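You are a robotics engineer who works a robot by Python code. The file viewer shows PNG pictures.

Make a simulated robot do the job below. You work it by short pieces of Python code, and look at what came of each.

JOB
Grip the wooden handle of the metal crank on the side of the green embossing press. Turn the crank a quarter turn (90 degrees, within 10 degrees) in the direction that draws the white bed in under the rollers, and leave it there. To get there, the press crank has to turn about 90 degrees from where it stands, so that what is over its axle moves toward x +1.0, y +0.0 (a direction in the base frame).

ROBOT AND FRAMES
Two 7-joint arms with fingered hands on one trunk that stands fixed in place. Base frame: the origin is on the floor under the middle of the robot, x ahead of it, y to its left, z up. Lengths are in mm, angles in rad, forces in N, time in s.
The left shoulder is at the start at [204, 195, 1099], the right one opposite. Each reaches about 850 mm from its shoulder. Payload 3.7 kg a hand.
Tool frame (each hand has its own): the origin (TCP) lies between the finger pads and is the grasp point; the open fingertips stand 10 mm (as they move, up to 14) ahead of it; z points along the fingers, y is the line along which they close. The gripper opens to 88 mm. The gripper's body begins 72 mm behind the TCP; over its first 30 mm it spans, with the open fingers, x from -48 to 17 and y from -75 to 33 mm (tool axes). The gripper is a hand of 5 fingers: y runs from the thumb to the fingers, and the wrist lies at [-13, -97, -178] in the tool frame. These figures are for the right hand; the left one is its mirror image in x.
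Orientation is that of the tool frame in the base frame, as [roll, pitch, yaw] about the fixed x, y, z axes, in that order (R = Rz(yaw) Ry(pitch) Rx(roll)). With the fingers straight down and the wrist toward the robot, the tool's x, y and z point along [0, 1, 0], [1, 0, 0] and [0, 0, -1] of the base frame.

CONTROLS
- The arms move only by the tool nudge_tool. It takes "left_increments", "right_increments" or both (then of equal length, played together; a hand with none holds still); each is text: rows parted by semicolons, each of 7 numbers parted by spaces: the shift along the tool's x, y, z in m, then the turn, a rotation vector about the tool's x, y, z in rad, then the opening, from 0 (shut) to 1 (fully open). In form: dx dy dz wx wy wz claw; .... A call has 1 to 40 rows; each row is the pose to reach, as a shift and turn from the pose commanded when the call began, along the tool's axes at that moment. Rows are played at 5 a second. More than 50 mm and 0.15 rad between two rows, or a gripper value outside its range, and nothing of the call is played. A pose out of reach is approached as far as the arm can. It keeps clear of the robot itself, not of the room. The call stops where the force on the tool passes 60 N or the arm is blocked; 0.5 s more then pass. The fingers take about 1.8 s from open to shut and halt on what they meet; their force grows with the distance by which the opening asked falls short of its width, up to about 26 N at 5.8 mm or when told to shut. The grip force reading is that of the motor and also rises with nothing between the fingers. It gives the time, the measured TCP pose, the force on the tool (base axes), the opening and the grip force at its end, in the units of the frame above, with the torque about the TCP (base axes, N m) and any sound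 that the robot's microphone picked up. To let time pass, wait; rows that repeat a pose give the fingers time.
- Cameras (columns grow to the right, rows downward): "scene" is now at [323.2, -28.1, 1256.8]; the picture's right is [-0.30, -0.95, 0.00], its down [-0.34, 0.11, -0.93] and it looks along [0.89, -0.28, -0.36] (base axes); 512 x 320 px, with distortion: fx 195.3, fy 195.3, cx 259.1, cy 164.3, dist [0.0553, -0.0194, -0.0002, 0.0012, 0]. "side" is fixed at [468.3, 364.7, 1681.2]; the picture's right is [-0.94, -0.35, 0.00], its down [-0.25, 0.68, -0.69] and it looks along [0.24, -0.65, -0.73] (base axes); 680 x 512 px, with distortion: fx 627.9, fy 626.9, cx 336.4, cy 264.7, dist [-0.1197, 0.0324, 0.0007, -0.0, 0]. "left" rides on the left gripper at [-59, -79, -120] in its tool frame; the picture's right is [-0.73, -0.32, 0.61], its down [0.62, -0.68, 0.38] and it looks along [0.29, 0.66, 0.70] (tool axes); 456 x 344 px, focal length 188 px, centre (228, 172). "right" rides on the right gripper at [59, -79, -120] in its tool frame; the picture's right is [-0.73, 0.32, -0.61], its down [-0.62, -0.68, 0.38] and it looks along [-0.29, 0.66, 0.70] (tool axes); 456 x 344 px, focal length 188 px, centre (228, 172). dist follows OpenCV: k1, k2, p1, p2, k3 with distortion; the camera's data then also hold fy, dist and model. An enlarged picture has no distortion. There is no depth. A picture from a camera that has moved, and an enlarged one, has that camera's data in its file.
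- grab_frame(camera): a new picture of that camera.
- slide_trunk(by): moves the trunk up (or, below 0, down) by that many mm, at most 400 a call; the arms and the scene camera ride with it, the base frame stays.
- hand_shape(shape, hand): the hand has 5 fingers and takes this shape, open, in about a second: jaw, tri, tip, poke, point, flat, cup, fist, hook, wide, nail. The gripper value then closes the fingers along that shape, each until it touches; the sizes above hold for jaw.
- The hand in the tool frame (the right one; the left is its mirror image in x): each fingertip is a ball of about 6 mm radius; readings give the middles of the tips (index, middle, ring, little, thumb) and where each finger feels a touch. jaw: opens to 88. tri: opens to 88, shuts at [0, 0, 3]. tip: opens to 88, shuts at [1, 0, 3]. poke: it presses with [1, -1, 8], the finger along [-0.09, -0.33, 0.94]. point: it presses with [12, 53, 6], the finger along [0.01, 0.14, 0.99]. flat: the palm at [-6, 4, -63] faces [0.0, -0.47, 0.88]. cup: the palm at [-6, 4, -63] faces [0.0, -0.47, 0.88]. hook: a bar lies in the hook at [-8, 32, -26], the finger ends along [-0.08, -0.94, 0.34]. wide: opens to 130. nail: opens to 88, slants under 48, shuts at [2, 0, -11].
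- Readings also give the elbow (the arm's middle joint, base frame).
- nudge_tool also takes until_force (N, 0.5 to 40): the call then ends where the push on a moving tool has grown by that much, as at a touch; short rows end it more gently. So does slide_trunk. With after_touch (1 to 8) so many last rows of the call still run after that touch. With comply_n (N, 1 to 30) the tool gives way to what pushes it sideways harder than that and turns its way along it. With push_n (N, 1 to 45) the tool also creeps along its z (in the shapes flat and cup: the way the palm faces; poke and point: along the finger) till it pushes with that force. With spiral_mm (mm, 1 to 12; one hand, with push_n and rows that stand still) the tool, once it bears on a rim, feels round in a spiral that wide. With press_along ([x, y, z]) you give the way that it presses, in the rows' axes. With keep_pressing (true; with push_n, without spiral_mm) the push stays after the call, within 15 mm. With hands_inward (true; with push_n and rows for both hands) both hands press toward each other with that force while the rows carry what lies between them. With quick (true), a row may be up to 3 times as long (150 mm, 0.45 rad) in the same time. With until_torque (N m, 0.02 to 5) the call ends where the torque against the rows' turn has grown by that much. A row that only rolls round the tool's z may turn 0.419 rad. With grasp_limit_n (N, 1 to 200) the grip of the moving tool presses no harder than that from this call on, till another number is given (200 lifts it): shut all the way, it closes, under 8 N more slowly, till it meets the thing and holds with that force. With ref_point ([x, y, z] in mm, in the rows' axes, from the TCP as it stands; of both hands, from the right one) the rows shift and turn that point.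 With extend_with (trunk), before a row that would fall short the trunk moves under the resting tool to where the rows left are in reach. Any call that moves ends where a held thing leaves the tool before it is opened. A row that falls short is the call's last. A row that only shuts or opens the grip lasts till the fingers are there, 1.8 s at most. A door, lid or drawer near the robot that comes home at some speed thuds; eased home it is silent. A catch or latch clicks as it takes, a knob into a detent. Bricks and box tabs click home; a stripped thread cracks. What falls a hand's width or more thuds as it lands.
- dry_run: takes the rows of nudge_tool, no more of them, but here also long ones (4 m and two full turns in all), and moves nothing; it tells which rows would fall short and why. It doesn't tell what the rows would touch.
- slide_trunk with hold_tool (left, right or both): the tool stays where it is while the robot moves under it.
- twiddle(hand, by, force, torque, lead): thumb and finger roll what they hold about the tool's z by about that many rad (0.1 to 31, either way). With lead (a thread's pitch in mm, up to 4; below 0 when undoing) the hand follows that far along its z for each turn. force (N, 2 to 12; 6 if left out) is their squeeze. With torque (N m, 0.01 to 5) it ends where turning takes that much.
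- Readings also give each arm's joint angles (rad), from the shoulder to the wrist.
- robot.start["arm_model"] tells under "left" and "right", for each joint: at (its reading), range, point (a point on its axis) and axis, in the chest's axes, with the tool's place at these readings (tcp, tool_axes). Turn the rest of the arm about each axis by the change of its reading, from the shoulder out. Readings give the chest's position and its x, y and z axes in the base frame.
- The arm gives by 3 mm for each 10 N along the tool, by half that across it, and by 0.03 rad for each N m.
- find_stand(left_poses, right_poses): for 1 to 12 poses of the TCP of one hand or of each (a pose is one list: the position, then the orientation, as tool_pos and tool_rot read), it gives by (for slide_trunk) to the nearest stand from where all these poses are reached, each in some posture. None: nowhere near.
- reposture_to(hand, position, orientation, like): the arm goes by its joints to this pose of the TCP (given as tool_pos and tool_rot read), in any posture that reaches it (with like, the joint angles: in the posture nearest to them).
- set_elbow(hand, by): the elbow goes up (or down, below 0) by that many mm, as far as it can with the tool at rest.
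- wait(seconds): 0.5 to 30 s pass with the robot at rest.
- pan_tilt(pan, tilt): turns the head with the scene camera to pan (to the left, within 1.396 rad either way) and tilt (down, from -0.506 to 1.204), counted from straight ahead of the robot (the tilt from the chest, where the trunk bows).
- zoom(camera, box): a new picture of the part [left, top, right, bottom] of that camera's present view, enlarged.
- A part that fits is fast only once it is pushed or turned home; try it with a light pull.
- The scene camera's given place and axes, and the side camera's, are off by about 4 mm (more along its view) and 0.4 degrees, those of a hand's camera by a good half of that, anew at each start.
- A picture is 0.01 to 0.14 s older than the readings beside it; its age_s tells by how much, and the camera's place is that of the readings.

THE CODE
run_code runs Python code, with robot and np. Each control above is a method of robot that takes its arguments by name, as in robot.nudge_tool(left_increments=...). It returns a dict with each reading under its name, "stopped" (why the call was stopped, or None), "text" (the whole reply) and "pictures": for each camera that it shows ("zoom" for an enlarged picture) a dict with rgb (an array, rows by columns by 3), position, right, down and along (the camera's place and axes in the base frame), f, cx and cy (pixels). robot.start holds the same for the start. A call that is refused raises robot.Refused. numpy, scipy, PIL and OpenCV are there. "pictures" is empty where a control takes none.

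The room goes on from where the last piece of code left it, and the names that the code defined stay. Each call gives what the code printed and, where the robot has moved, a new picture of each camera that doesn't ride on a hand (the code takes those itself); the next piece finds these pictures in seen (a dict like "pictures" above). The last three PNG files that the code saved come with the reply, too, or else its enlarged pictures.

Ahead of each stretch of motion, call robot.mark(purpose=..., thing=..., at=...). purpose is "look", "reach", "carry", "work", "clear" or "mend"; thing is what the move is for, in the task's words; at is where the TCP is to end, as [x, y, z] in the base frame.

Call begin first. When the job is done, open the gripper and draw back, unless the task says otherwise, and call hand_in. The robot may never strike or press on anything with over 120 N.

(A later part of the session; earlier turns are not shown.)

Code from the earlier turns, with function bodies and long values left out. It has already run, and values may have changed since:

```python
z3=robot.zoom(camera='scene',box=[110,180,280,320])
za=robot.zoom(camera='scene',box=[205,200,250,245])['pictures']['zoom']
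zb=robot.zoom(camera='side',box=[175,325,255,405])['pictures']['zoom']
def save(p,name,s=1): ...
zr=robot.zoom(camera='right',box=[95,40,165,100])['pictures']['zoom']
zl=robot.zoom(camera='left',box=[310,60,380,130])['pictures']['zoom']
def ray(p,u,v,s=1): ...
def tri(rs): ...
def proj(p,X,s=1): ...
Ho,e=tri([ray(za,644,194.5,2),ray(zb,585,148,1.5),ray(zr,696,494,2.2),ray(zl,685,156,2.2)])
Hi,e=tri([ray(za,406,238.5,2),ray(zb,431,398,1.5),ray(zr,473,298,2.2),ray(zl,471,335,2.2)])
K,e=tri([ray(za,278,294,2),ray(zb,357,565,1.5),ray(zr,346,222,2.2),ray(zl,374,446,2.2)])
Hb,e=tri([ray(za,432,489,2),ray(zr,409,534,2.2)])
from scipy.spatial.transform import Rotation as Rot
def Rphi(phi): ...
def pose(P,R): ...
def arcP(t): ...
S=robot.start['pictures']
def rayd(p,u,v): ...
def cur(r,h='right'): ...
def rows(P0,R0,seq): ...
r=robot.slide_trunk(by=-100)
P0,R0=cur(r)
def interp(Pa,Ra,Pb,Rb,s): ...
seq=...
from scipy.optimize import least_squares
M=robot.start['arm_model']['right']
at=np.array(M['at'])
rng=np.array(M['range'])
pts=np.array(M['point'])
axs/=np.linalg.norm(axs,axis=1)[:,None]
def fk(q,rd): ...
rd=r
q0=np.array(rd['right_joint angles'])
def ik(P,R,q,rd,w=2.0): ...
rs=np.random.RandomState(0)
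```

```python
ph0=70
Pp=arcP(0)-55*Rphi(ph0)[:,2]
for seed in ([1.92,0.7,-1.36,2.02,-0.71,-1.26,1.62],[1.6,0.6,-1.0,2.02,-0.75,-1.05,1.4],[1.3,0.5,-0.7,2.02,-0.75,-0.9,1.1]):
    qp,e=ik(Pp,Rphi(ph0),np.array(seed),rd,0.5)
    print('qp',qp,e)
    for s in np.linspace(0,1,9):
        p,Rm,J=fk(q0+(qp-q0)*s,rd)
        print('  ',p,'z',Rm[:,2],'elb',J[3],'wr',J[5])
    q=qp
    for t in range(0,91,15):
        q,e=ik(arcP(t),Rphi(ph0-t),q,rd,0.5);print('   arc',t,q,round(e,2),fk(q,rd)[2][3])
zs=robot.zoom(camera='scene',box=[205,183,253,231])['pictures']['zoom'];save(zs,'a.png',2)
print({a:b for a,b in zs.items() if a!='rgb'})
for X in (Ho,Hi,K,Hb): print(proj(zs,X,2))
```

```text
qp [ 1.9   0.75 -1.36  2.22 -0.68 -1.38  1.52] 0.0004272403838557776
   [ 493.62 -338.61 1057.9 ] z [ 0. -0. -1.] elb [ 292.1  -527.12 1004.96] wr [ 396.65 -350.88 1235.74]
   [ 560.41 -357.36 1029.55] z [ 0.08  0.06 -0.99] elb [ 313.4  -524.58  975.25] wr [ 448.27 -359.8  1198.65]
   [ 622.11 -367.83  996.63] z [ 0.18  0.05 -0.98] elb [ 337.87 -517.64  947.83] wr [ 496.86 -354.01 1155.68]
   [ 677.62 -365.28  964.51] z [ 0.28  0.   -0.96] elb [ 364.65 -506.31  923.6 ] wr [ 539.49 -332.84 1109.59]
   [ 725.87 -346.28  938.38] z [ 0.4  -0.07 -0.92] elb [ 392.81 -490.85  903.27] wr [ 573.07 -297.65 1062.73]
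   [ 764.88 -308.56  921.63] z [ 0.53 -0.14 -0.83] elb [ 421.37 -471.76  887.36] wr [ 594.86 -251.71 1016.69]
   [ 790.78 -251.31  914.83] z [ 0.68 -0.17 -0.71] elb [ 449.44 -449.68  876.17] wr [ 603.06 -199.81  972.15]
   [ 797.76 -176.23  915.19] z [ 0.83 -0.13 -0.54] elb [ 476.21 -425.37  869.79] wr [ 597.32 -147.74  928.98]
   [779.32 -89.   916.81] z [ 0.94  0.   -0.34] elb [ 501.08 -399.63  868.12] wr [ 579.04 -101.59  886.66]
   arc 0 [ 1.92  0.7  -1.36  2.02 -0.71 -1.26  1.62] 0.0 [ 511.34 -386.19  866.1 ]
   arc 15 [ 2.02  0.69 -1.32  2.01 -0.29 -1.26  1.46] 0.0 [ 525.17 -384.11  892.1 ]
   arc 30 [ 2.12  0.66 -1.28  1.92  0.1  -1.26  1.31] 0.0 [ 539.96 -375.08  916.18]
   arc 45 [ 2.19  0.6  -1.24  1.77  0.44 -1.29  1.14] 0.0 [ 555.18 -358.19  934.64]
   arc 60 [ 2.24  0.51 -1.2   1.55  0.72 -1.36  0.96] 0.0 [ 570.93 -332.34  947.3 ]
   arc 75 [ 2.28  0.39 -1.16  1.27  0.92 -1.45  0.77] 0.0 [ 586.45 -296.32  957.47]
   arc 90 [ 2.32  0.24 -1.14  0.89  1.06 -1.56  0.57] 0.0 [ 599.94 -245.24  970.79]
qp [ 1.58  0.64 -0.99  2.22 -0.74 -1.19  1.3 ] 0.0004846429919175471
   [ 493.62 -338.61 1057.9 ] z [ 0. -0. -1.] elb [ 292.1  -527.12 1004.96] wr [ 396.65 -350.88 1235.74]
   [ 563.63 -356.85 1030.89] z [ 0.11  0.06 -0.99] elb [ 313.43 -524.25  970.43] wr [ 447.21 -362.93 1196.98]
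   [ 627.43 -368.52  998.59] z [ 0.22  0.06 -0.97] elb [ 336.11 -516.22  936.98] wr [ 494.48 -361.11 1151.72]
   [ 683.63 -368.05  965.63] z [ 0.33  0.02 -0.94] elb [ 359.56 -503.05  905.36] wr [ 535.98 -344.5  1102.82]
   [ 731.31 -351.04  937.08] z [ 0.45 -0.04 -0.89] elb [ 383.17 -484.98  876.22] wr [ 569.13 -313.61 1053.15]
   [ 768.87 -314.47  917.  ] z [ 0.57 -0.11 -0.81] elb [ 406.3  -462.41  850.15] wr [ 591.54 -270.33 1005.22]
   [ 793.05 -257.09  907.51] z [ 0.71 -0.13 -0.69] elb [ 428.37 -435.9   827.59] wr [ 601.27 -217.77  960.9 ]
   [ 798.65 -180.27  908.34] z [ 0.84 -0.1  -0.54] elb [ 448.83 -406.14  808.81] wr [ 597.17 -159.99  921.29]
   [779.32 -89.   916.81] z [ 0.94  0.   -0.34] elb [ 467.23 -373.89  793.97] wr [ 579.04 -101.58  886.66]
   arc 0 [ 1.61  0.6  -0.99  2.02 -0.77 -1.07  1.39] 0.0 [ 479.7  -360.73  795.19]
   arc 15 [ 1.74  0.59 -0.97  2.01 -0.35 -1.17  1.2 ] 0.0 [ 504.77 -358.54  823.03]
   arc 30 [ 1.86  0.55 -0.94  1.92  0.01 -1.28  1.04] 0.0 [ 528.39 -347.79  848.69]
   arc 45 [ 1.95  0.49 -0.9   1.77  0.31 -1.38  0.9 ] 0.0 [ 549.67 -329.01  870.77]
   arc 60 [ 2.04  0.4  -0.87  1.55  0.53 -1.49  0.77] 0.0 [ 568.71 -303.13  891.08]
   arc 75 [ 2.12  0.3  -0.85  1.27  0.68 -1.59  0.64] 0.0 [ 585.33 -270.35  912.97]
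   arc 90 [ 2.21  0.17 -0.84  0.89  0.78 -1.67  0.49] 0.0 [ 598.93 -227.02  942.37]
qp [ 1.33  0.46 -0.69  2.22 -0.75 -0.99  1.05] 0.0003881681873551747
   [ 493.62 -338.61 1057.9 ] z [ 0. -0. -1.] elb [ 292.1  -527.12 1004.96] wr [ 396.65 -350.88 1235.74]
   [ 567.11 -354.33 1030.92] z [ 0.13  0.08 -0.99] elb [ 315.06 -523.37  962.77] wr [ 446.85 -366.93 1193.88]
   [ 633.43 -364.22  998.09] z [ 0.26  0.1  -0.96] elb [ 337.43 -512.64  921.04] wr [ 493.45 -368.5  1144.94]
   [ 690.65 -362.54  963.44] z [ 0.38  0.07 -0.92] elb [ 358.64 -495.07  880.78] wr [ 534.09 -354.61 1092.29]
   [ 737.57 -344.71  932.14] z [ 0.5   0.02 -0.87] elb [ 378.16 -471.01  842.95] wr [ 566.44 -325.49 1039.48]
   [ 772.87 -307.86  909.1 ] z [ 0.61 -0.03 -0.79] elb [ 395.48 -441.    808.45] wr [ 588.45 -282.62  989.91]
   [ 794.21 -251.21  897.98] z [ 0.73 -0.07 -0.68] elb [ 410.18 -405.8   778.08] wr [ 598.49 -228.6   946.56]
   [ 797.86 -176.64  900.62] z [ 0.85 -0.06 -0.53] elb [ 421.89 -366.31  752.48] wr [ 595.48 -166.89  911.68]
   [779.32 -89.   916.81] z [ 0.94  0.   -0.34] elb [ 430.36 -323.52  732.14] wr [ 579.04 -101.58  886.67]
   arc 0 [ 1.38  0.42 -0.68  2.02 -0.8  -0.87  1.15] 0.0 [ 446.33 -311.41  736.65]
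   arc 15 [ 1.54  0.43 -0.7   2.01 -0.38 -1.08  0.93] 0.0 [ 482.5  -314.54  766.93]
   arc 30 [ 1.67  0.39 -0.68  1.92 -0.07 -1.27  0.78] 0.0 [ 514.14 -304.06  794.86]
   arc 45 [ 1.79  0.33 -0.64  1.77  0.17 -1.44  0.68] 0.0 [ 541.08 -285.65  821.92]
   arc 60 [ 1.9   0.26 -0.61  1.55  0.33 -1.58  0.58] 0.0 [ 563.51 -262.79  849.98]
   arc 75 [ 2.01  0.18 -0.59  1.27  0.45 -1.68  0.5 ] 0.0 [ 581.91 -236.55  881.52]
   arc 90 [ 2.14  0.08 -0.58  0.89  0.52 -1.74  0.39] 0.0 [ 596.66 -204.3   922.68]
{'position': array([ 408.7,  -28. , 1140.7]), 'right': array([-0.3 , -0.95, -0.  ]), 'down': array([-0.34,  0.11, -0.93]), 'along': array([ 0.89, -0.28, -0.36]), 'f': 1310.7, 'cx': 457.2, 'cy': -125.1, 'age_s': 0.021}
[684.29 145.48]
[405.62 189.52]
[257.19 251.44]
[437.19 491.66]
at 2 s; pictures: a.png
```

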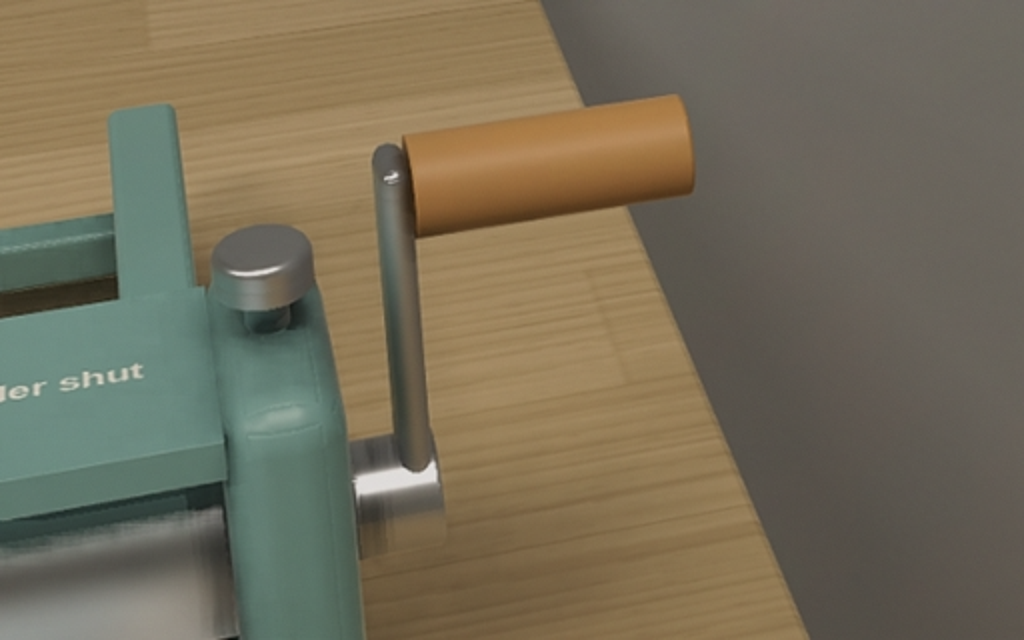

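```python
ps=pose(Pp,Rphi(ph0))
robot.mark(purpose='reach',thing='wooden handle of the crank',at=[831,-89,898])
r=robot.reposture_to(hand='right',position=ps[:3],orientation=ps[3:],like=[1.9,0.75,-1.36,2.22,-0.68,-1.38,1.52])
print(r['text'])
g=robot.grab_frame(camera='right')['pictures']['right'];save(g,'a.png',2.2)
for X in (Ho,Hi,K,Hb): print(proj(g,X,2.2))
P0,R0=cur(r)
seq=[(arcP(t),Rphi(ph0-t),1) for t in np.arange(0,91,7.5)]
print(robot.dry_run(right_increments=rows(P0,R0,seq))['text'])
```

```text
Traceback (most recent call last):
  File "code10", line 4, in <module>
    r=robot.reposture_to(hand='right',position=ps[:3],orientation=ps[3:],like=[1.9,0.75,-1.36,2.22,-0.68,-1.38,1.52])
Refused: it found no way there; nothing moved
at 2 s; pictures: scene, side
```

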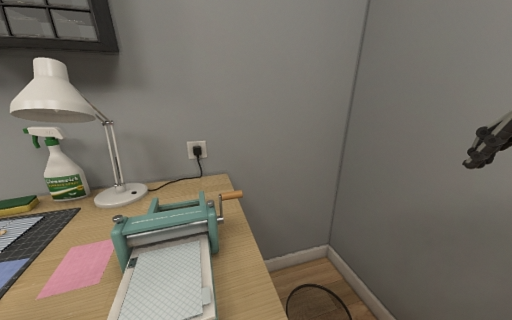

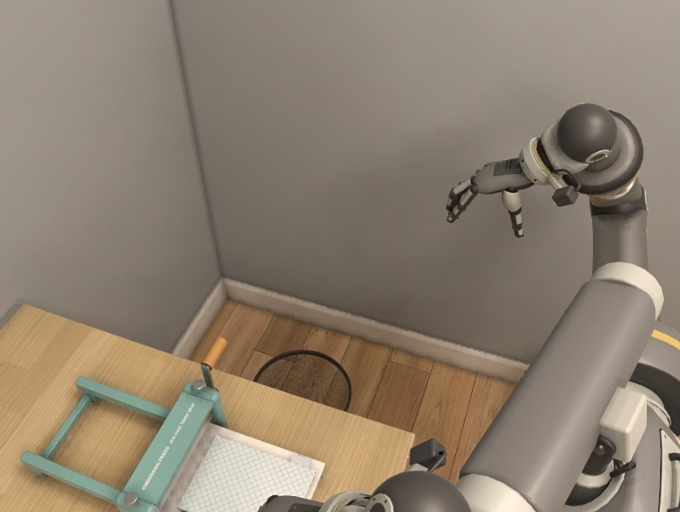

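```python
P0,R0=cur(rd)
def jpath(qa,qb,n): return [(fk(qa+(qb-qa)*s,rd)[0],fk(qa+(qb-qa)*s,rd)[1],1) for s in np.linspace(0,1,n+1)[1:]]
for ph0,ph1 in ((70,-20),(60,-10),(50,0)):
  Pp=arcP(0)-55*Rphi(ph0)[:,2]
  for seed in ([1.92,0.7,-1.36,2.02,-0.71,-1.26,1.62],[1.3,0.5,-0.7,2.02,-0.75,-0.9,1.1]):
    qp,e=ik(Pp,Rphi(ph0),np.array(seed),rd,0.5)
    seq=jpath(q0,qp,20)+[(arcP(t),Rphi(ph0+(ph1-ph0)*t/90),1) for t in np.arange(0,91,7.5)]
    print(ph0,ph1,robot.dry_run(right_increments=rows(P0,R0,seq))['text'].split('\n')[0])
```

```text
70 -20 every row is in reach
70 -20 every row is in reach
60 -10 right hand would fall short: row 29, 30, 31, 32, 33 (row 29: joint 2 at its end (1 is at the shoulder); short by 4.0 mm and 0.052 rad; another posture of the arm reaches the last pose; with extend_with the robot looks for a place from which the rows are in reach)
60 -10 every row is in reach
50 0 right hand would fall short: row 30, 31, 32, 33 (row 30: joint 2 at its end (1 is at the shoulder); short by 9.0 mm and 0.07 rad; another posture of the arm reaches the last pose; with extend_with the robot looks for a place from which the rows are in reach)
50 0 every row is in reach
at 2 s; pictures: scene, side
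```

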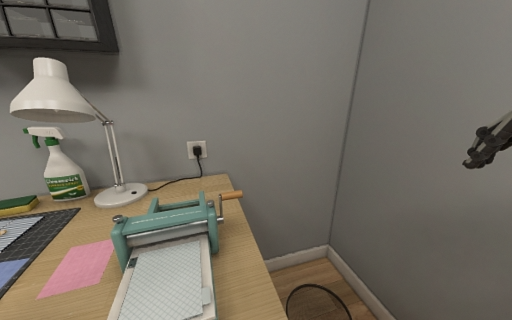

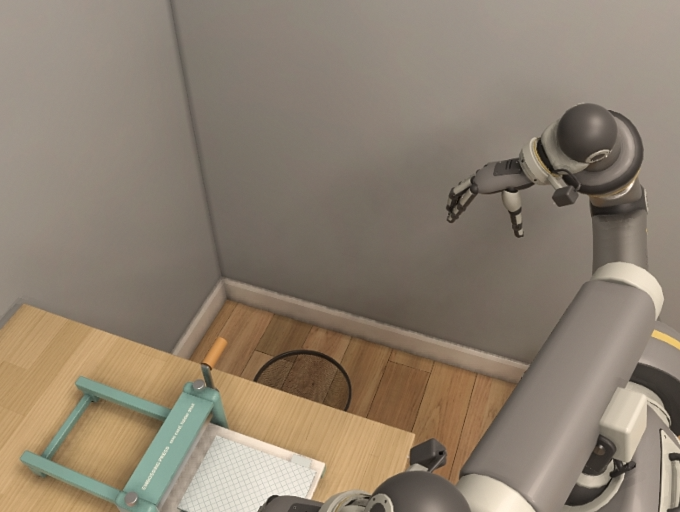

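```python
ph0=70
Pp=arcP(0)-55*Rphi(ph0)[:,2]
qp,e=ik(Pp,Rphi(ph0),np.array([1.4,0.5,-0.78,2.02,-0.75,-0.95,1.2]),rd,0.5)
n=20
ss=np.linspace(0,1,n+1)[1:];sm=0.5*(3*ss**2-2*ss**3)+0.5*(1-(1-ss)**1.5)
seq=[(*fk(q0+(qp-q0)*s,rd)[:2],1-0.35*s) for s in sm]
print(max(np.linalg.norm(a[0]-b[0]) for a,b in zip(seq,seq[1:])),max(Rot.from_matrix(a[1].T@b[1]).magnitude() for a,b in zip(seq,seq[1:])))
d=robot.dry_run(right_increments=rows(P0,R0,seq+[(arcP(t),Rphi(ph0-t),1) for t in np.arange(0,91,7.5)]))['text'];print(d)
if d.startswith('every'):
    robot.mark(purpose='reach',thing='wooden handle of the crank',at=[831,-89,898])
    r=robot.nudge_tool(right_increments=rows(P0,R0,seq));print(r['text'])
    Pc,Rc=Pp.copy(),Rphi(ph0)
    g=robot.grab_frame(camera='right')['pictures']['right'];save(g,'a.png',2.2)
    for X in (Ho,Hi,K,Hb): print(proj(g,X,2.2))
```

```text
34.11723136464705 0.09274482666605044
right hand would fall short: row 29, 30, 31, 32, 33 (row 29: joint 2 at its end (1 is at the shoulder); short by 6.0 mm and 0.105 rad; another posture of the arm reaches the last pose; with extend_with the robot looks for a place from which the rows are in reach)
right fingertips at the last pose, as now bent (base frame): [[942.0, -81.0, 813.0], [943.0, -95.0, 812.0], [944.0, -109.0, 815.0], [947.0, -122.0, 830.0], [849.0, -87.0, 848.0]]
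at 2 s; pictures: scene, side
```

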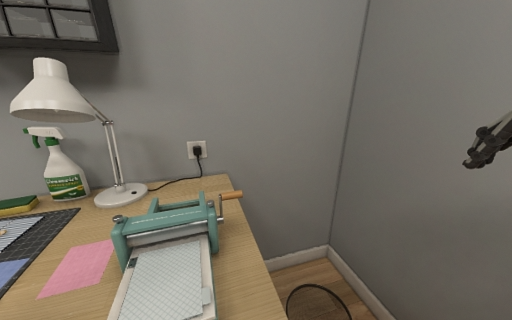

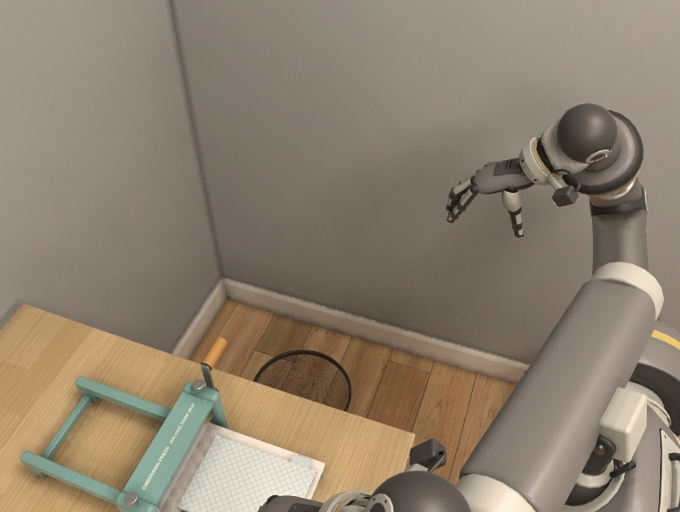

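```python
wt=np.array([-13,-97,-178.])
W0=P0+R0@wt;W1=Pp+Rphi(ph0)@wt
def bez(Wc,ex,n=20):
    out=[]
    for u in np.linspace(0,1,n+1)[1:]:
        s=0.6*(3*u**2-2*u**3)+0.4*u
        W=(1-s)**2*W0+2*s*(1-s)*np.array(Wc)+s*s*W1
        R=Rphi(ph0*s**ex)
        out.append((W-R@wt,R,1-0.35*s))
    return out
arc=[(arcP(t),Rphi(ph0-t),1) for t in np.arange(0,91,7.5)]
import time;t0=time.time()
for xc,yc in ((620,-280),(580,-350),(600,-420),(540,-440)):
  for zc in (1100,1000,920):
    for ex in (0.8,1.3):
        sq=bez((xc,yc,zc),ex)
        d=robot.dry_run(right_increments=rows(P0,R0,sq+arc))['text'].split('\n')[0]
        print(xc,yc,zc,ex,'minz %.0f maxx %.0f'%(min(a[0][2] for a in sq),max(a[0][0] for a in sq)),d[:90])
print(time.time()-t0)
```

```text
620 -280 1100 0.8 minz 917 maxx 788 right hand would fall short: row 29, 30, 31, 32, 33 (row 29: joint 2 at its end (1 is at t
620 -280 1100 1.3 minz 917 maxx 787 right hand would fall short: row 29, 30, 31, 32, 33 (row 29: joint 2 at its end (1 is at t
620 -280 1000 0.8 minz 917 maxx 788 right hand would fall short: row 29, 30, 31, 32, 33 (row 29: joint 2 at its end (1 is at t
620 -280 1000 1.3 minz 904 maxx 787 right hand would fall short: row 29, 30, 31, 32, 33 (row 29: joint 2 at its end (1 is at t
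620 -280 920 0.8 minz 900 maxx 788 right hand would fall short: row 29, 30, 31, 32, 33 (row 29: joint 2 at its end (1 is at t
620 -280 920 1.3 minz 871 maxx 787 right hand would fall short: row 29, 30, 31, 32, 33 (row 29: joint 2 at its end (1 is at t
580 -350 1100 0.8 minz 917 maxx 780 right hand would fall short: row 29, 30, 31, 32, 33 (row 29: joint 2 at its end (1 is at t
580 -350 1100 1.3 minz 917 maxx 781 right hand would fall short: row 29, 30, 31, 32, 33 (row 29: joint 2 at its end (1 is at t
580 -350 1000 0.8 minz 917 maxx 780 every row is in reach
580 -350 1000 1.3 minz 904 maxx 781 every row is in reach
580 -350 920 0.8 minz 900 maxx 780 every row is in reach
580 -350 920 1.3 minz 871 maxx 781 every row is in reach
600 -420 1100 0.8 minz 917 maxx 783 right hand would fall short: row 29, 30, 31, 32, 33 (row 29: joint 2 at its end (1 is at t
600 -420 1100 1.3 minz 917 maxx 784 right hand would fall short: row 29, 30, 31, 32, 33 (row 29: joint 2 at its end (1 is at t
600 -420 1000 0.8 minz 917 maxx 783 every row is in reach
600 -420 1000 1.3 minz 904 maxx 784 every row is in reach
600 -420 920 0.8 minz 900 maxx 783 every row is in reach
600 -420 920 1.3 minz 871 maxx 784 every row is in reach
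540 -440 1100 0.8 minz 917 maxx 779 every row is in reach
540 -440 1100 1.3 minz 917 maxx 779 every row is in reach
540 -440 1000 0.8 minz 917 maxx 779 every row is in reach
540 -440 1000 1.3 minz 904 maxx 779 every row is in reach
540 -440 920 0.8 minz 900 maxx 779 every row is in reach
540 -440 920 1.3 minz 871 maxx 779 every row is in reach
5.9589080810546875
at 2 s; pictures: scene, side
```

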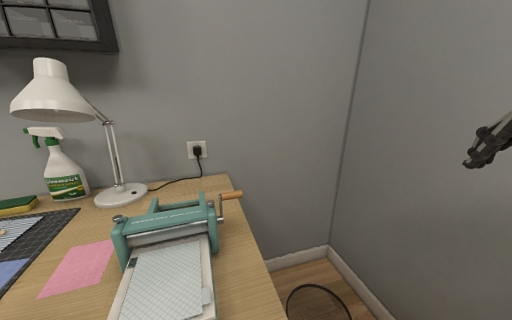

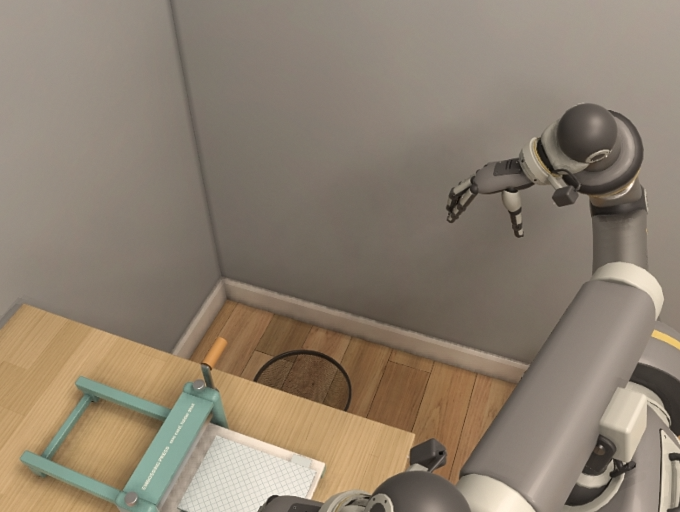

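```python
seq=bez((555,-400,990),0.9)
print(max(np.linalg.norm(a[0]-b[0]) for a,b in zip(seq,seq[1:])),max(Rot.from_matrix(a[1].T@b[1]).magnitude() for a,b in zip(seq,seq[1:])))
d=robot.dry_run(right_increments=rows(P0,R0,seq+arc))['text'];print(d)
if d.startswith('every'):
    robot.mark(purpose='reach',thing='wooden handle of the crank',at=[831,-89,898])
    r=robot.nudge_tool(right_increments=rows(P0,R0,seq));print(r['text'])
    Pc,Rc=Pp.copy(),Rphi(ph0)
    g=robot.grab_frame(camera='right')['pictures']['right'];save(g,'a.png',2.2)
    for X in (Ho,Hi,K,Hb): print(proj(g,X,2.2))
```

```text
28.037823817552567 0.07701215669588578
every row is in reach
right fingertips at the last pose, as now bent (base frame): [[942.0, -81.0, 813.0], [943.0, -95.0, 812.0], [944.0, -109.0, 815.0], [947.0, -122.0, 830.0], [849.0, -87.0, 848.0]]
clock: 6.1
left_tool_pos: [565.3, 187.1, 1084.5]
left_tool_rot: [-3.139, -0.002, 1.572]
left_force: [-0.1, -0.2, 0.3]
left_wrist_torque: [-0.01, 0.03, 0.02]
left_grip_width: 87.7
left_gripper_force: 0.1
left_shape: jaw
left_fingertips: [[-4.7, 49.6, 1.8], [8.7, 49.8, 3.6], [23.0, 49.4, -0.2], [36.2, 48.0, -16.7], [-0.6, -50.0, 1.0]]
left_joint angles: [2.803, 0.956, -0.901, 2.236, 1.719, -2.018, 1.258]
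left_elbow: [460.6, 451.2, 1087.0]
right_tool_pos: [779.7, -87.1, 917.9]
right_tool_rot: [1.918, -0.003, 1.572]
right_force: [-0.2, -0.3, -0.6]
right_wrist_torque: [-0.01, -0.01, -0.05]
right_grip_width: 56.4
right_gripper_force: 0.1
right_shape: jaw
right_fingertips: [[5.8, 35.7, 2.5], [-8.6, 34.6, 2.8], [-22.7, 34.9, 0.3], [-36.4, 35.9, -11.1], [0.1, -36.3, 2.2]]
right_joint angles: [1.185, 0.227, -0.487, 2.218, -0.702, -0.805, 0.771]
right_elbow: [399.9, -254.3, 690.6]
right joints allow a turn about the tool's z of: [2.443, -5.411]
the right forearm leant on something, up to 11 N
trunk travel left (down, up): [-25.0, 390.0]
chest position: [258.0, -0.1, 1009.1]
chest axes: [[0.6478, 0.0001, -0.7618], [0.0, 1.0, 0.0001], [0.7618, -0.0001, 0.6478]]
head pan, tilt: [-0.302, 0.365]
[463.68 519.47]
[376.96 460.35]
[313.69 440.16]
[277.84 602.57]
at 6 s; pictures: scene, side, a.png
```

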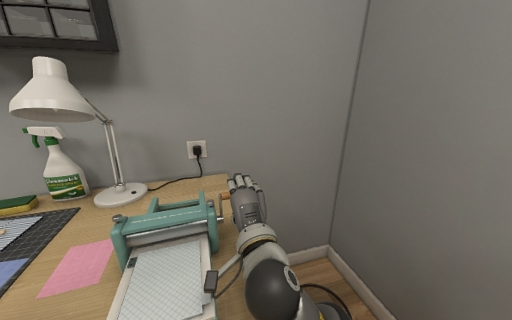

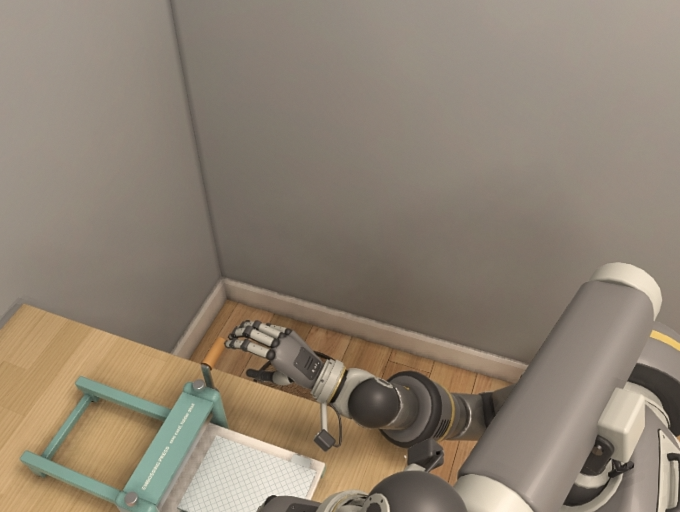

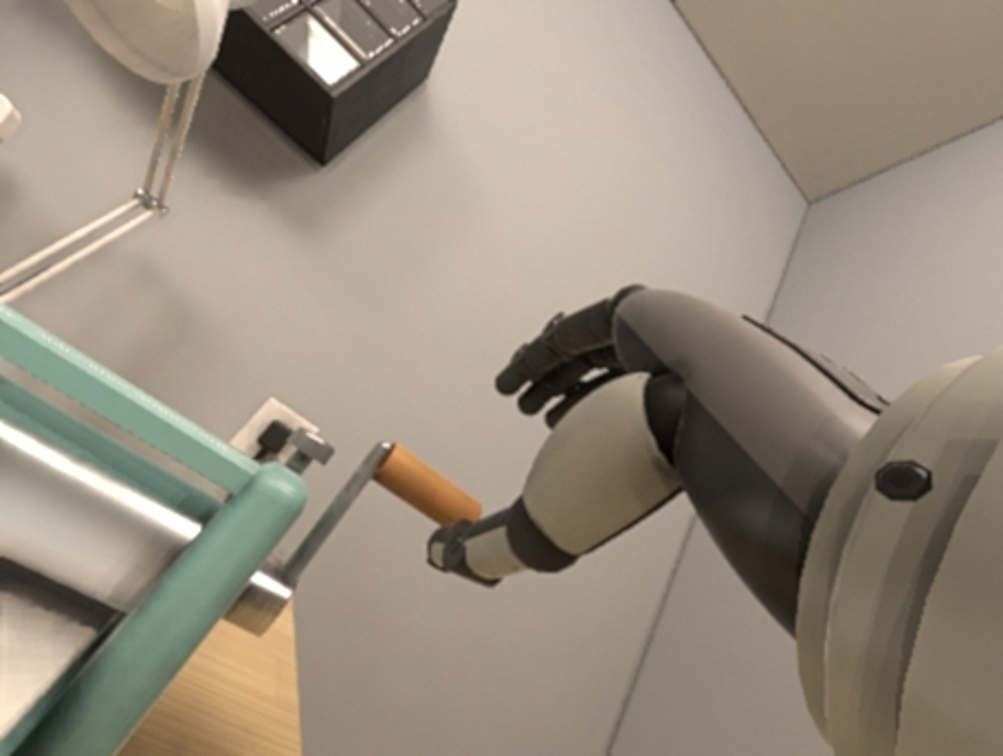

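```python
o,d=rayd(S['side'],414,432);print('table corner',o+d*(747-o[2])/d[2])
robot.mark(purpose='mend',thing='right forearm, clear of the table corner',at=[780,-88,917])
r=robot.set_elbow(hand='right',by=190);print(r['text'])
```

```text
table corner [ 522.89 -153.46  747.  ]
clock: 8.0
left_tool_pos: [565.8, 187.2, 1084.2]
left_tool_rot: [-3.139, -0.002, 1.572]
left_force: [0.5, -0.2, 0.2]
left_wrist_torque: [0.0, -0.01, -0.01]
left_grip_width: 87.7
left_gripper_force: 0.0
left_shape: jaw
left_fingertips: [[-4.7, 49.6, 1.8], [8.7, 49.8, 3.6], [23.0, 49.4, -0.2], [36.2, 48.0, -16.7], [-0.6, -50.0, 1.0]]
left_joint angles: [2.798, 0.958, -0.902, 2.238, 1.717, -2.014, 1.258]
left_elbow: [460.7, 455.3, 1086.5]
right_tool_pos: [780.8, -87.4, 917.4]
right_tool_rot: [1.918, -0.004, 1.572]
right_force: [-0.3, -0.5, -0.4]
right_wrist_torque: [0.0, 0.01, -0.04]
right_grip_width: 56.5
right_gripper_force: 0.0
right_shape: jaw
right_fingertips: [[5.8, 35.7, 2.5], [-8.6, 34.6, 2.8], [-22.7, 34.9, 0.3], [-36.0, 36.1, -10.1], [0.1, -36.3, 2.2]]
right_joint angles: [1.981, 0.75, -1.44, 2.213, -0.667, -1.426, 1.569]
right_elbow: [510.0, -400.1, 885.4]
the right forearm leant on something, up to 11 N
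trunk travel left (down, up): [-25.0, 390.0]
chest position: [257.3, 0.1, 1010.4]
chest axes: [[0.6497, -0.0001, -0.7602], [0.0, 1.0, -0.0001], [0.7602, 0.0, 0.6497]]
head pan, tilt: [-0.302, 0.365]
at 8 s; pictures: scene, side
```

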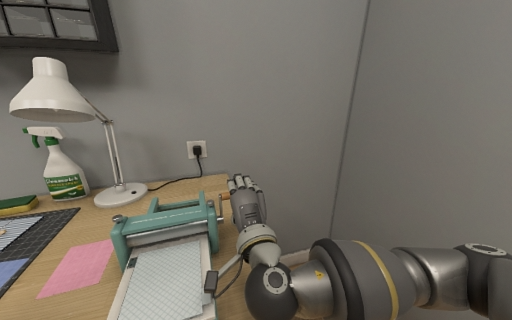

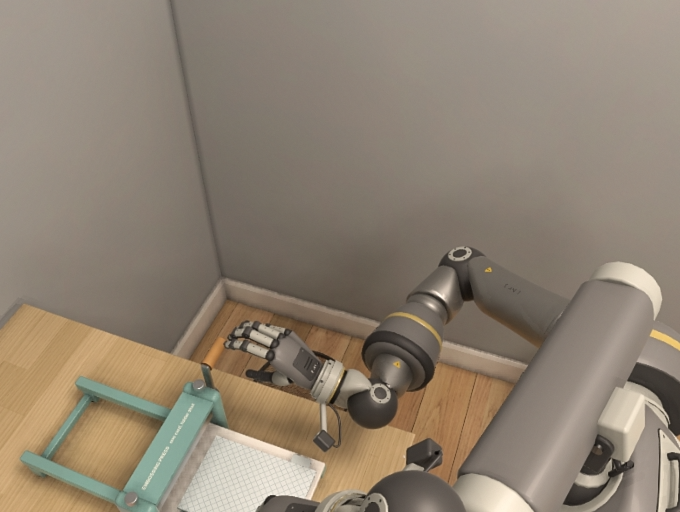

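```python
zh=robot.zoom(camera='right',box=[95,185,235,295])['pictures']['zoom'];save(zh,'a.png',2.5)
print({a:b for a,b in zh.items() if a!='rgb'})
for X in (Ho,Hi,K,Hb): print(proj(zh,X,2.5))
print(r['right_tool_pos'],r['right_tool_rot'])
```

```text
{'position': array([640.2, -26.9, 883.5]), 'right': array([-0.46, -0.73,  0.51]), 'down': array([ 0.13, -0.62, -0.77]), 'along': array([ 0.88, -0.29,  0.38]), 'f': 587.5, 'cx': 425.0, 'cy': -40.7, 'age_s': 0.026}
[938.03 401.17]
[629.04 189.98]
[403.62 117.85]
[276.16 698.48]
[780.8, -87.4, 917.4] [1.918, -0.004, 1.572]
at 8 s; pictures: a.png
```

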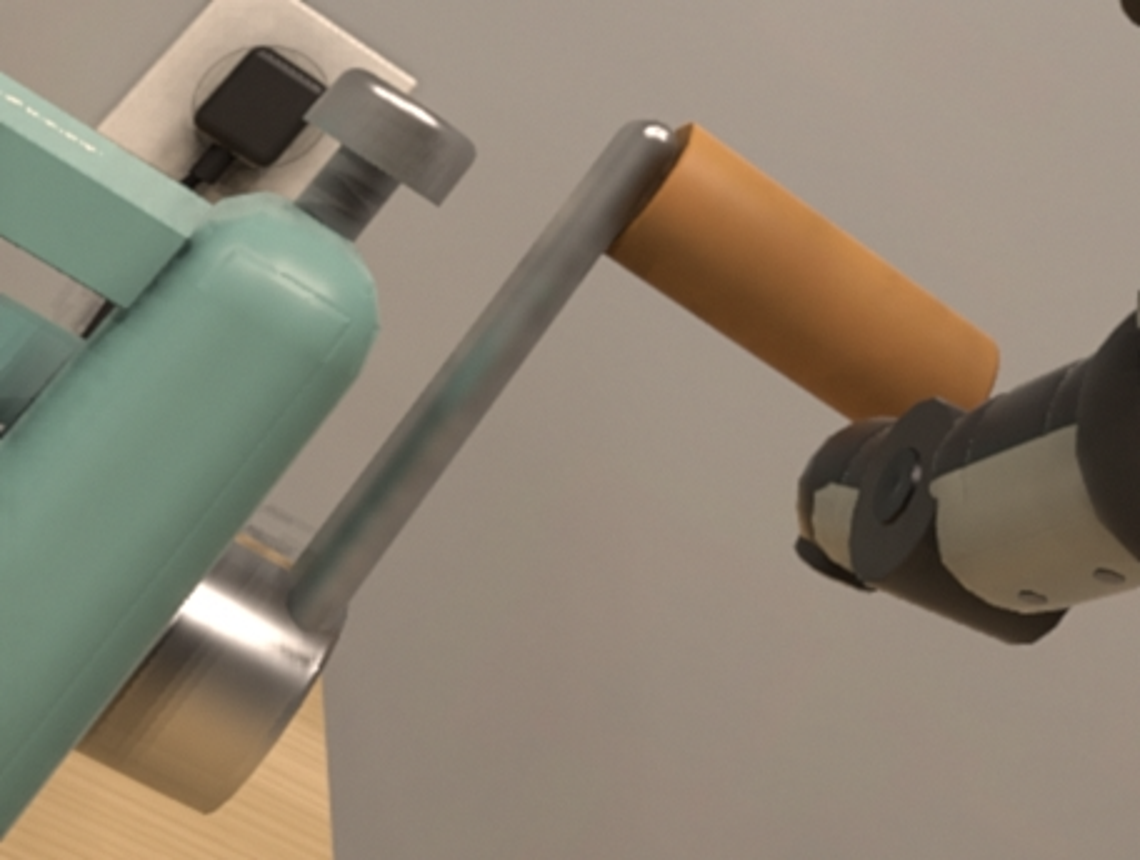

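```python
def triw(rs,X0):
    A=np.zeros((3,3));b=np.zeros(3)
    for (o,d),s0,sa in rs:
        w=1/(s0**2+(np.radians(sa)*np.linalg.norm(X0-o))**2)
        Mx=w*(np.eye(3)-np.outer(d,d));A+=Mx;b+=Mx@o
    x=np.linalg.solve(A,b)
    return x,[round(float(np.linalg.norm(np.cross(x-o,d))),1) for (o,d),_,_ in rs]
Hi2=triw([(ray(za,406,238.5,2),3,.3),(ray(zs,410,185,2),3,.3),(ray(zb,431,398,1.5),2,.25),(ray(zr,473,298,2.2),1.5,.15),(ray(zl,471,335,2.2),1.5,.15),(ray(zh,648,187,2.5),1.2,.15)],Hi);print(Hi2)
Ho2=triw([(ray(za,644,194.5,2),3,.3),(ray(zs,686,144,2),3,.3),(ray(zb,585,148,1.5),2,.25),(ray(zr,696,494,2.2),1.5,.15),(ray(zl,685,156,2.2),1.5,.15)],Ho);print(Ho2)
for nm,a,b,c,d in (('Hi',(406,238.5),(410,185),(473,298),(648,187)),('Hb',(432,489),(440,490),(409,534),(278,708))):
    print(nm,triw([(ray(za,*a,2),3,.3),(ray(zs,*b,2),3,.3),(ray(zr,*c,2.2),1.5,.15),(ray(zh,*d,2.5),1.2,.15)],Hi), tri([ray(zr,*c,2.2),ray(zh,*d,2.5)]))
for u,v in ((648,187),(278,708),(945,410)):
    o,d=ray(zh,u,v,2.5);print(o+d*(831-o[0])/d[0])
print(robot.dry_run(right_increments=rows(Pc,Rc,arc))['text'])
```

```text
(array([830.52, -63.92, 898.54]), [1.0, 0.9, 4.3, 1.6, 2.8, 1.0])
(array([ 832.91, -114.71,  896.56]), [1.5, 1.6, 4.7, 1.1, 1.0])
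Hi (array([828.67, -64.42, 898.84]), [2.0, 1.5, 0.6, 0.2]) (array([827.99, -64.45, 898.66]), [0.0, 0.0])
Hb (array([829.41, -65.34, 833.17]), [1.8, 0.8, 0.3, 0.2]) (array([828.96, -65.33, 833.21]), [0.1, 0.1])
[831.   -65.02 898.92]
[831.   -65.81 832.6 ]
[ 831.   -115.92  897.23]
every row is in reach
right fingertips at the last pose, as now bent (base frame): [[928.0, -82.0, 817.0], [928.0, -96.0, 817.0], [930.0, -110.0, 820.0], [934.0, -123.0, 829.0], [862.0, -87.0, 842.0]]
at 8 s; pictures: scene, side
```

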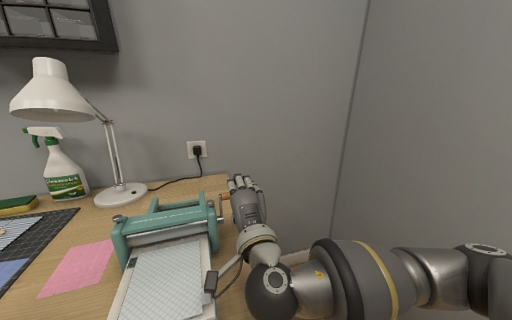

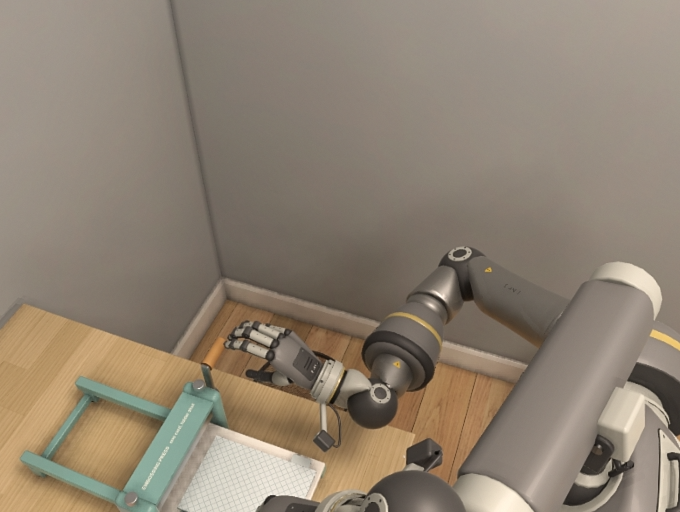

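```python
z3p=z3['pictures']['zoom']
for u,v in ((126,127),(291,96)):
    o,d=ray(z3p,u,v);print('knob',o+d*(890.5-o[2])/d[2])
C=np.array([830.,-88,833.2]);Rr=65.2
def tcpP(t): return arcP(t)+3*Rphi(ph0-t)[:,2]
Pm,Rm=cur(r)
G=tcpP(0);RG=Rphi(ph0)
seq=[(*interp(Pm,Rm,G,RG,s),gg) for s,gg in ((.15,.63),(.4,.6),(.65,.56),(.87,.52),(1,.48))]
robot.mark(purpose='reach',thing='wooden handle of the crank',at=[round(float(a)) for a in G])
r=robot.nudge_tool(right_increments=rows(Pm,Rm,seq))
def show(r): print('\n'.join(l for l in r['text'].split('\n') if not l.startswith(('left','chest','head','trunk'))))
show(r);print(G)
Pm,Rm=cur(r)
if r['stopped'] is None and np.linalg.norm(Pm-G)<3 and np.linalg.norm(r['right_force'])<4:
    r=robot.nudge_tool(right_increments='0 0 0 0 0 0 0');show(r)
save(robot.zoom(camera='right',box=[100,130,300,290])['pictures']['zoom'],'a.png',2)
save(robot.zoom(camera='side',box=[165,305,285,425])['pictures']['zoom'],'b.png',1.3)
```

```text
knob [828.56 150.24 890.5 ]
knob [830.31 -37.03 890.5 ]
clock: 9.5
right_tool_pos: [832.8, -88.9, 896.8]
right_tool_rot: [1.923, 0.005, 1.569]
right_force: [0.0, -0.8, 1.3]
right_wrist_torque: [-0.02, -0.01, 0.01]
right_grip_width: 41.7
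right_gripper_force: 0.0
right_shape: jaw
right_fingertips: [[4.8, 26.3, 2.9], [-9.5, 28.2, 2.7], [-23.0, 28.5, -0.7], [-36.0, 31.1, -10.0], [0.2, -25.4, 1.9]]
right_joint angles: [1.986, 0.703, -1.438, 2.011, -0.684, -1.299, 1.655]
right_elbow: [516.8, -388.6, 878.5]
right joints allow a turn about the tool's z of: [2.967, -1.745]
[832.82 -88.   897.37]
clock: 11.6
right_tool_pos: [834.1, -88.8, 895.2]
right_tool_rot: [1.924, 0.011, 1.572]
right_force: [5.1, 0.1, 1.0]
right_mean force: [1.5, 0.13, 0.92]
right_wrist_torque: [-0.24, 0.01, -0.02]
right_grip_width: 8.2
right_gripper_force: 26.2
right_shape: jaw
right_fingertips: [[3.8, 9.8, 2.3], [-10.3, 9.8, 3.5], [-23.7, 13.0, 0.3], [-37.1, 9.6, -10.5], [0.4, -10.0, 1.7]]
right_touch: [[4.0, 9.1, 0.7], [-9.9, 7.8, 0.8], [-24.2, 9.4, -2.7], [-35.0, 7.0, -8.9], [0.7, -8.0, -1.4]]
right_joint angles: [1.99, 0.703, -1.44, 2.005, -0.682, -1.293, 1.651]
right_elbow: [521.9, -387.0, 877.7]
right joints allow a turn about the tool's z of: [2.967, -1.745]
at 12 s; pictures: scene, side, a.png, b.png
```

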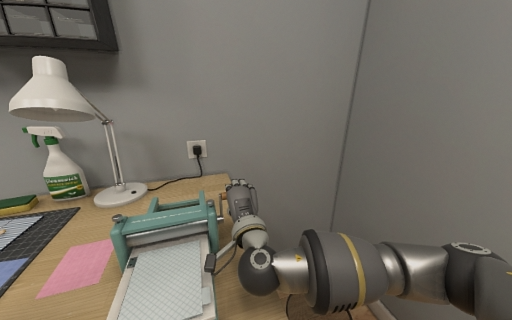

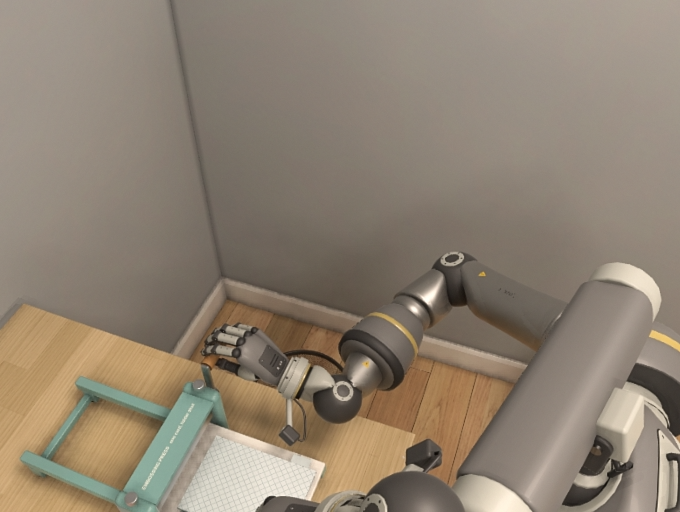

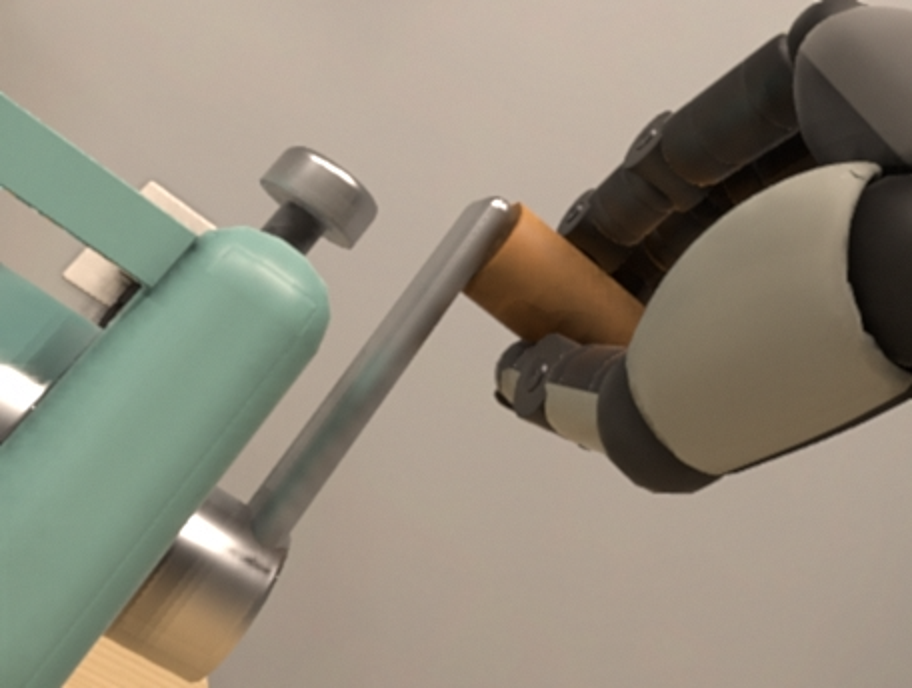

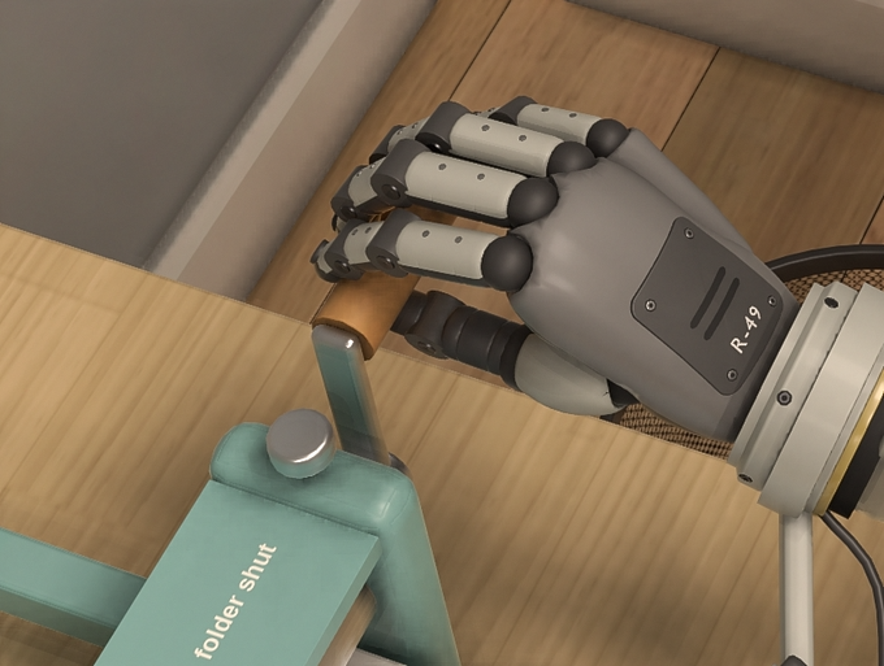

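```python
Pg=np.array([832.8,-88.9,896.8]);Rg=Rphi(ph0)
def turn(t,P=Pg,R=Rg):
    Q=Rot.from_euler('y',t,degrees=True).as_matrix()
    return C+Q@(P-C),Q@R
ts=[2,6,11.5,17.5,23.5,29.5,35.5,41.5,47.5,53.5,59.5,65.5,71.5,77.5,83,87.5,90]
seq=[(*turn(t),0) for t in ts]
d=robot.dry_run(right_increments=rows(Pg,Rg,seq))['text'];print(d)
if d.startswith('every'):
    robot.mark(purpose='work',thing='crank of the embossing press',at=[round(float(a)) for a in seq[-1][0]])
    r=robot.nudge_tool(right_increments=rows(Pg,Rg,seq),until_force=35);print(r['stopped']);show(r);print(seq[-1][0])
    zh2=robot.zoom(camera='right',box=[100,130,300,290])['pictures']['zoom'];save(zh2,'a.png',2)
    zb2=robot.zoom(camera='side',box=[130,315,270,455])['pictures']['zoom'];save(zb2,'b.png',1.3)
    zs2=robot.zoom(camera='scene',box=[170,160,280,260])['pictures']['zoom'];save(zs2,'c.png',2)
```

```text
every row is in reach
right fingertips at the last pose, as now bent (base frame): [[901.0, -84.0, 823.0], [901.0, -98.0, 822.0], [905.0, -112.0, 825.0], [905.0, -125.0, 836.0], [882.0, -88.0, 831.0]]
None
clock: 16.3
right_tool_pos: [888.0, -87.9, 827.7]
right_tool_rot: [-2.788, -0.004, 1.571]
right_force: [-14.2, -2.8, 0.4]
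right_wrist_torque: [0.13, -0.16, -0.04]
right_grip_width: 3.8
right_gripper_force: 26.3
right_shape: jaw
right_fingertips: [[3.8, 3.7, 1.6], [-8.7, -1.2, 0.1], [-22.7, 7.6, -2.8], [-36.2, 6.0, -10.8], [0.3, -4.6, -0.3]]
right_touch: [[4.9, 8.5, -14.1], -, -, [-34.9, 4.6, -13.4], [0.4, -10.2, -16.1]]
right_joint angles: [2.356, 0.276, -1.25, 0.951, 1.159, -1.527, 0.627]
right_elbow: [599.4, -259.3, 975.8]
right joints allow a turn about the tool's z of: [0.873, -0.873]
[893.6 -88.9 830.4]
at 16 s; pictures: scene, side, a.png, b.png, c.png
```

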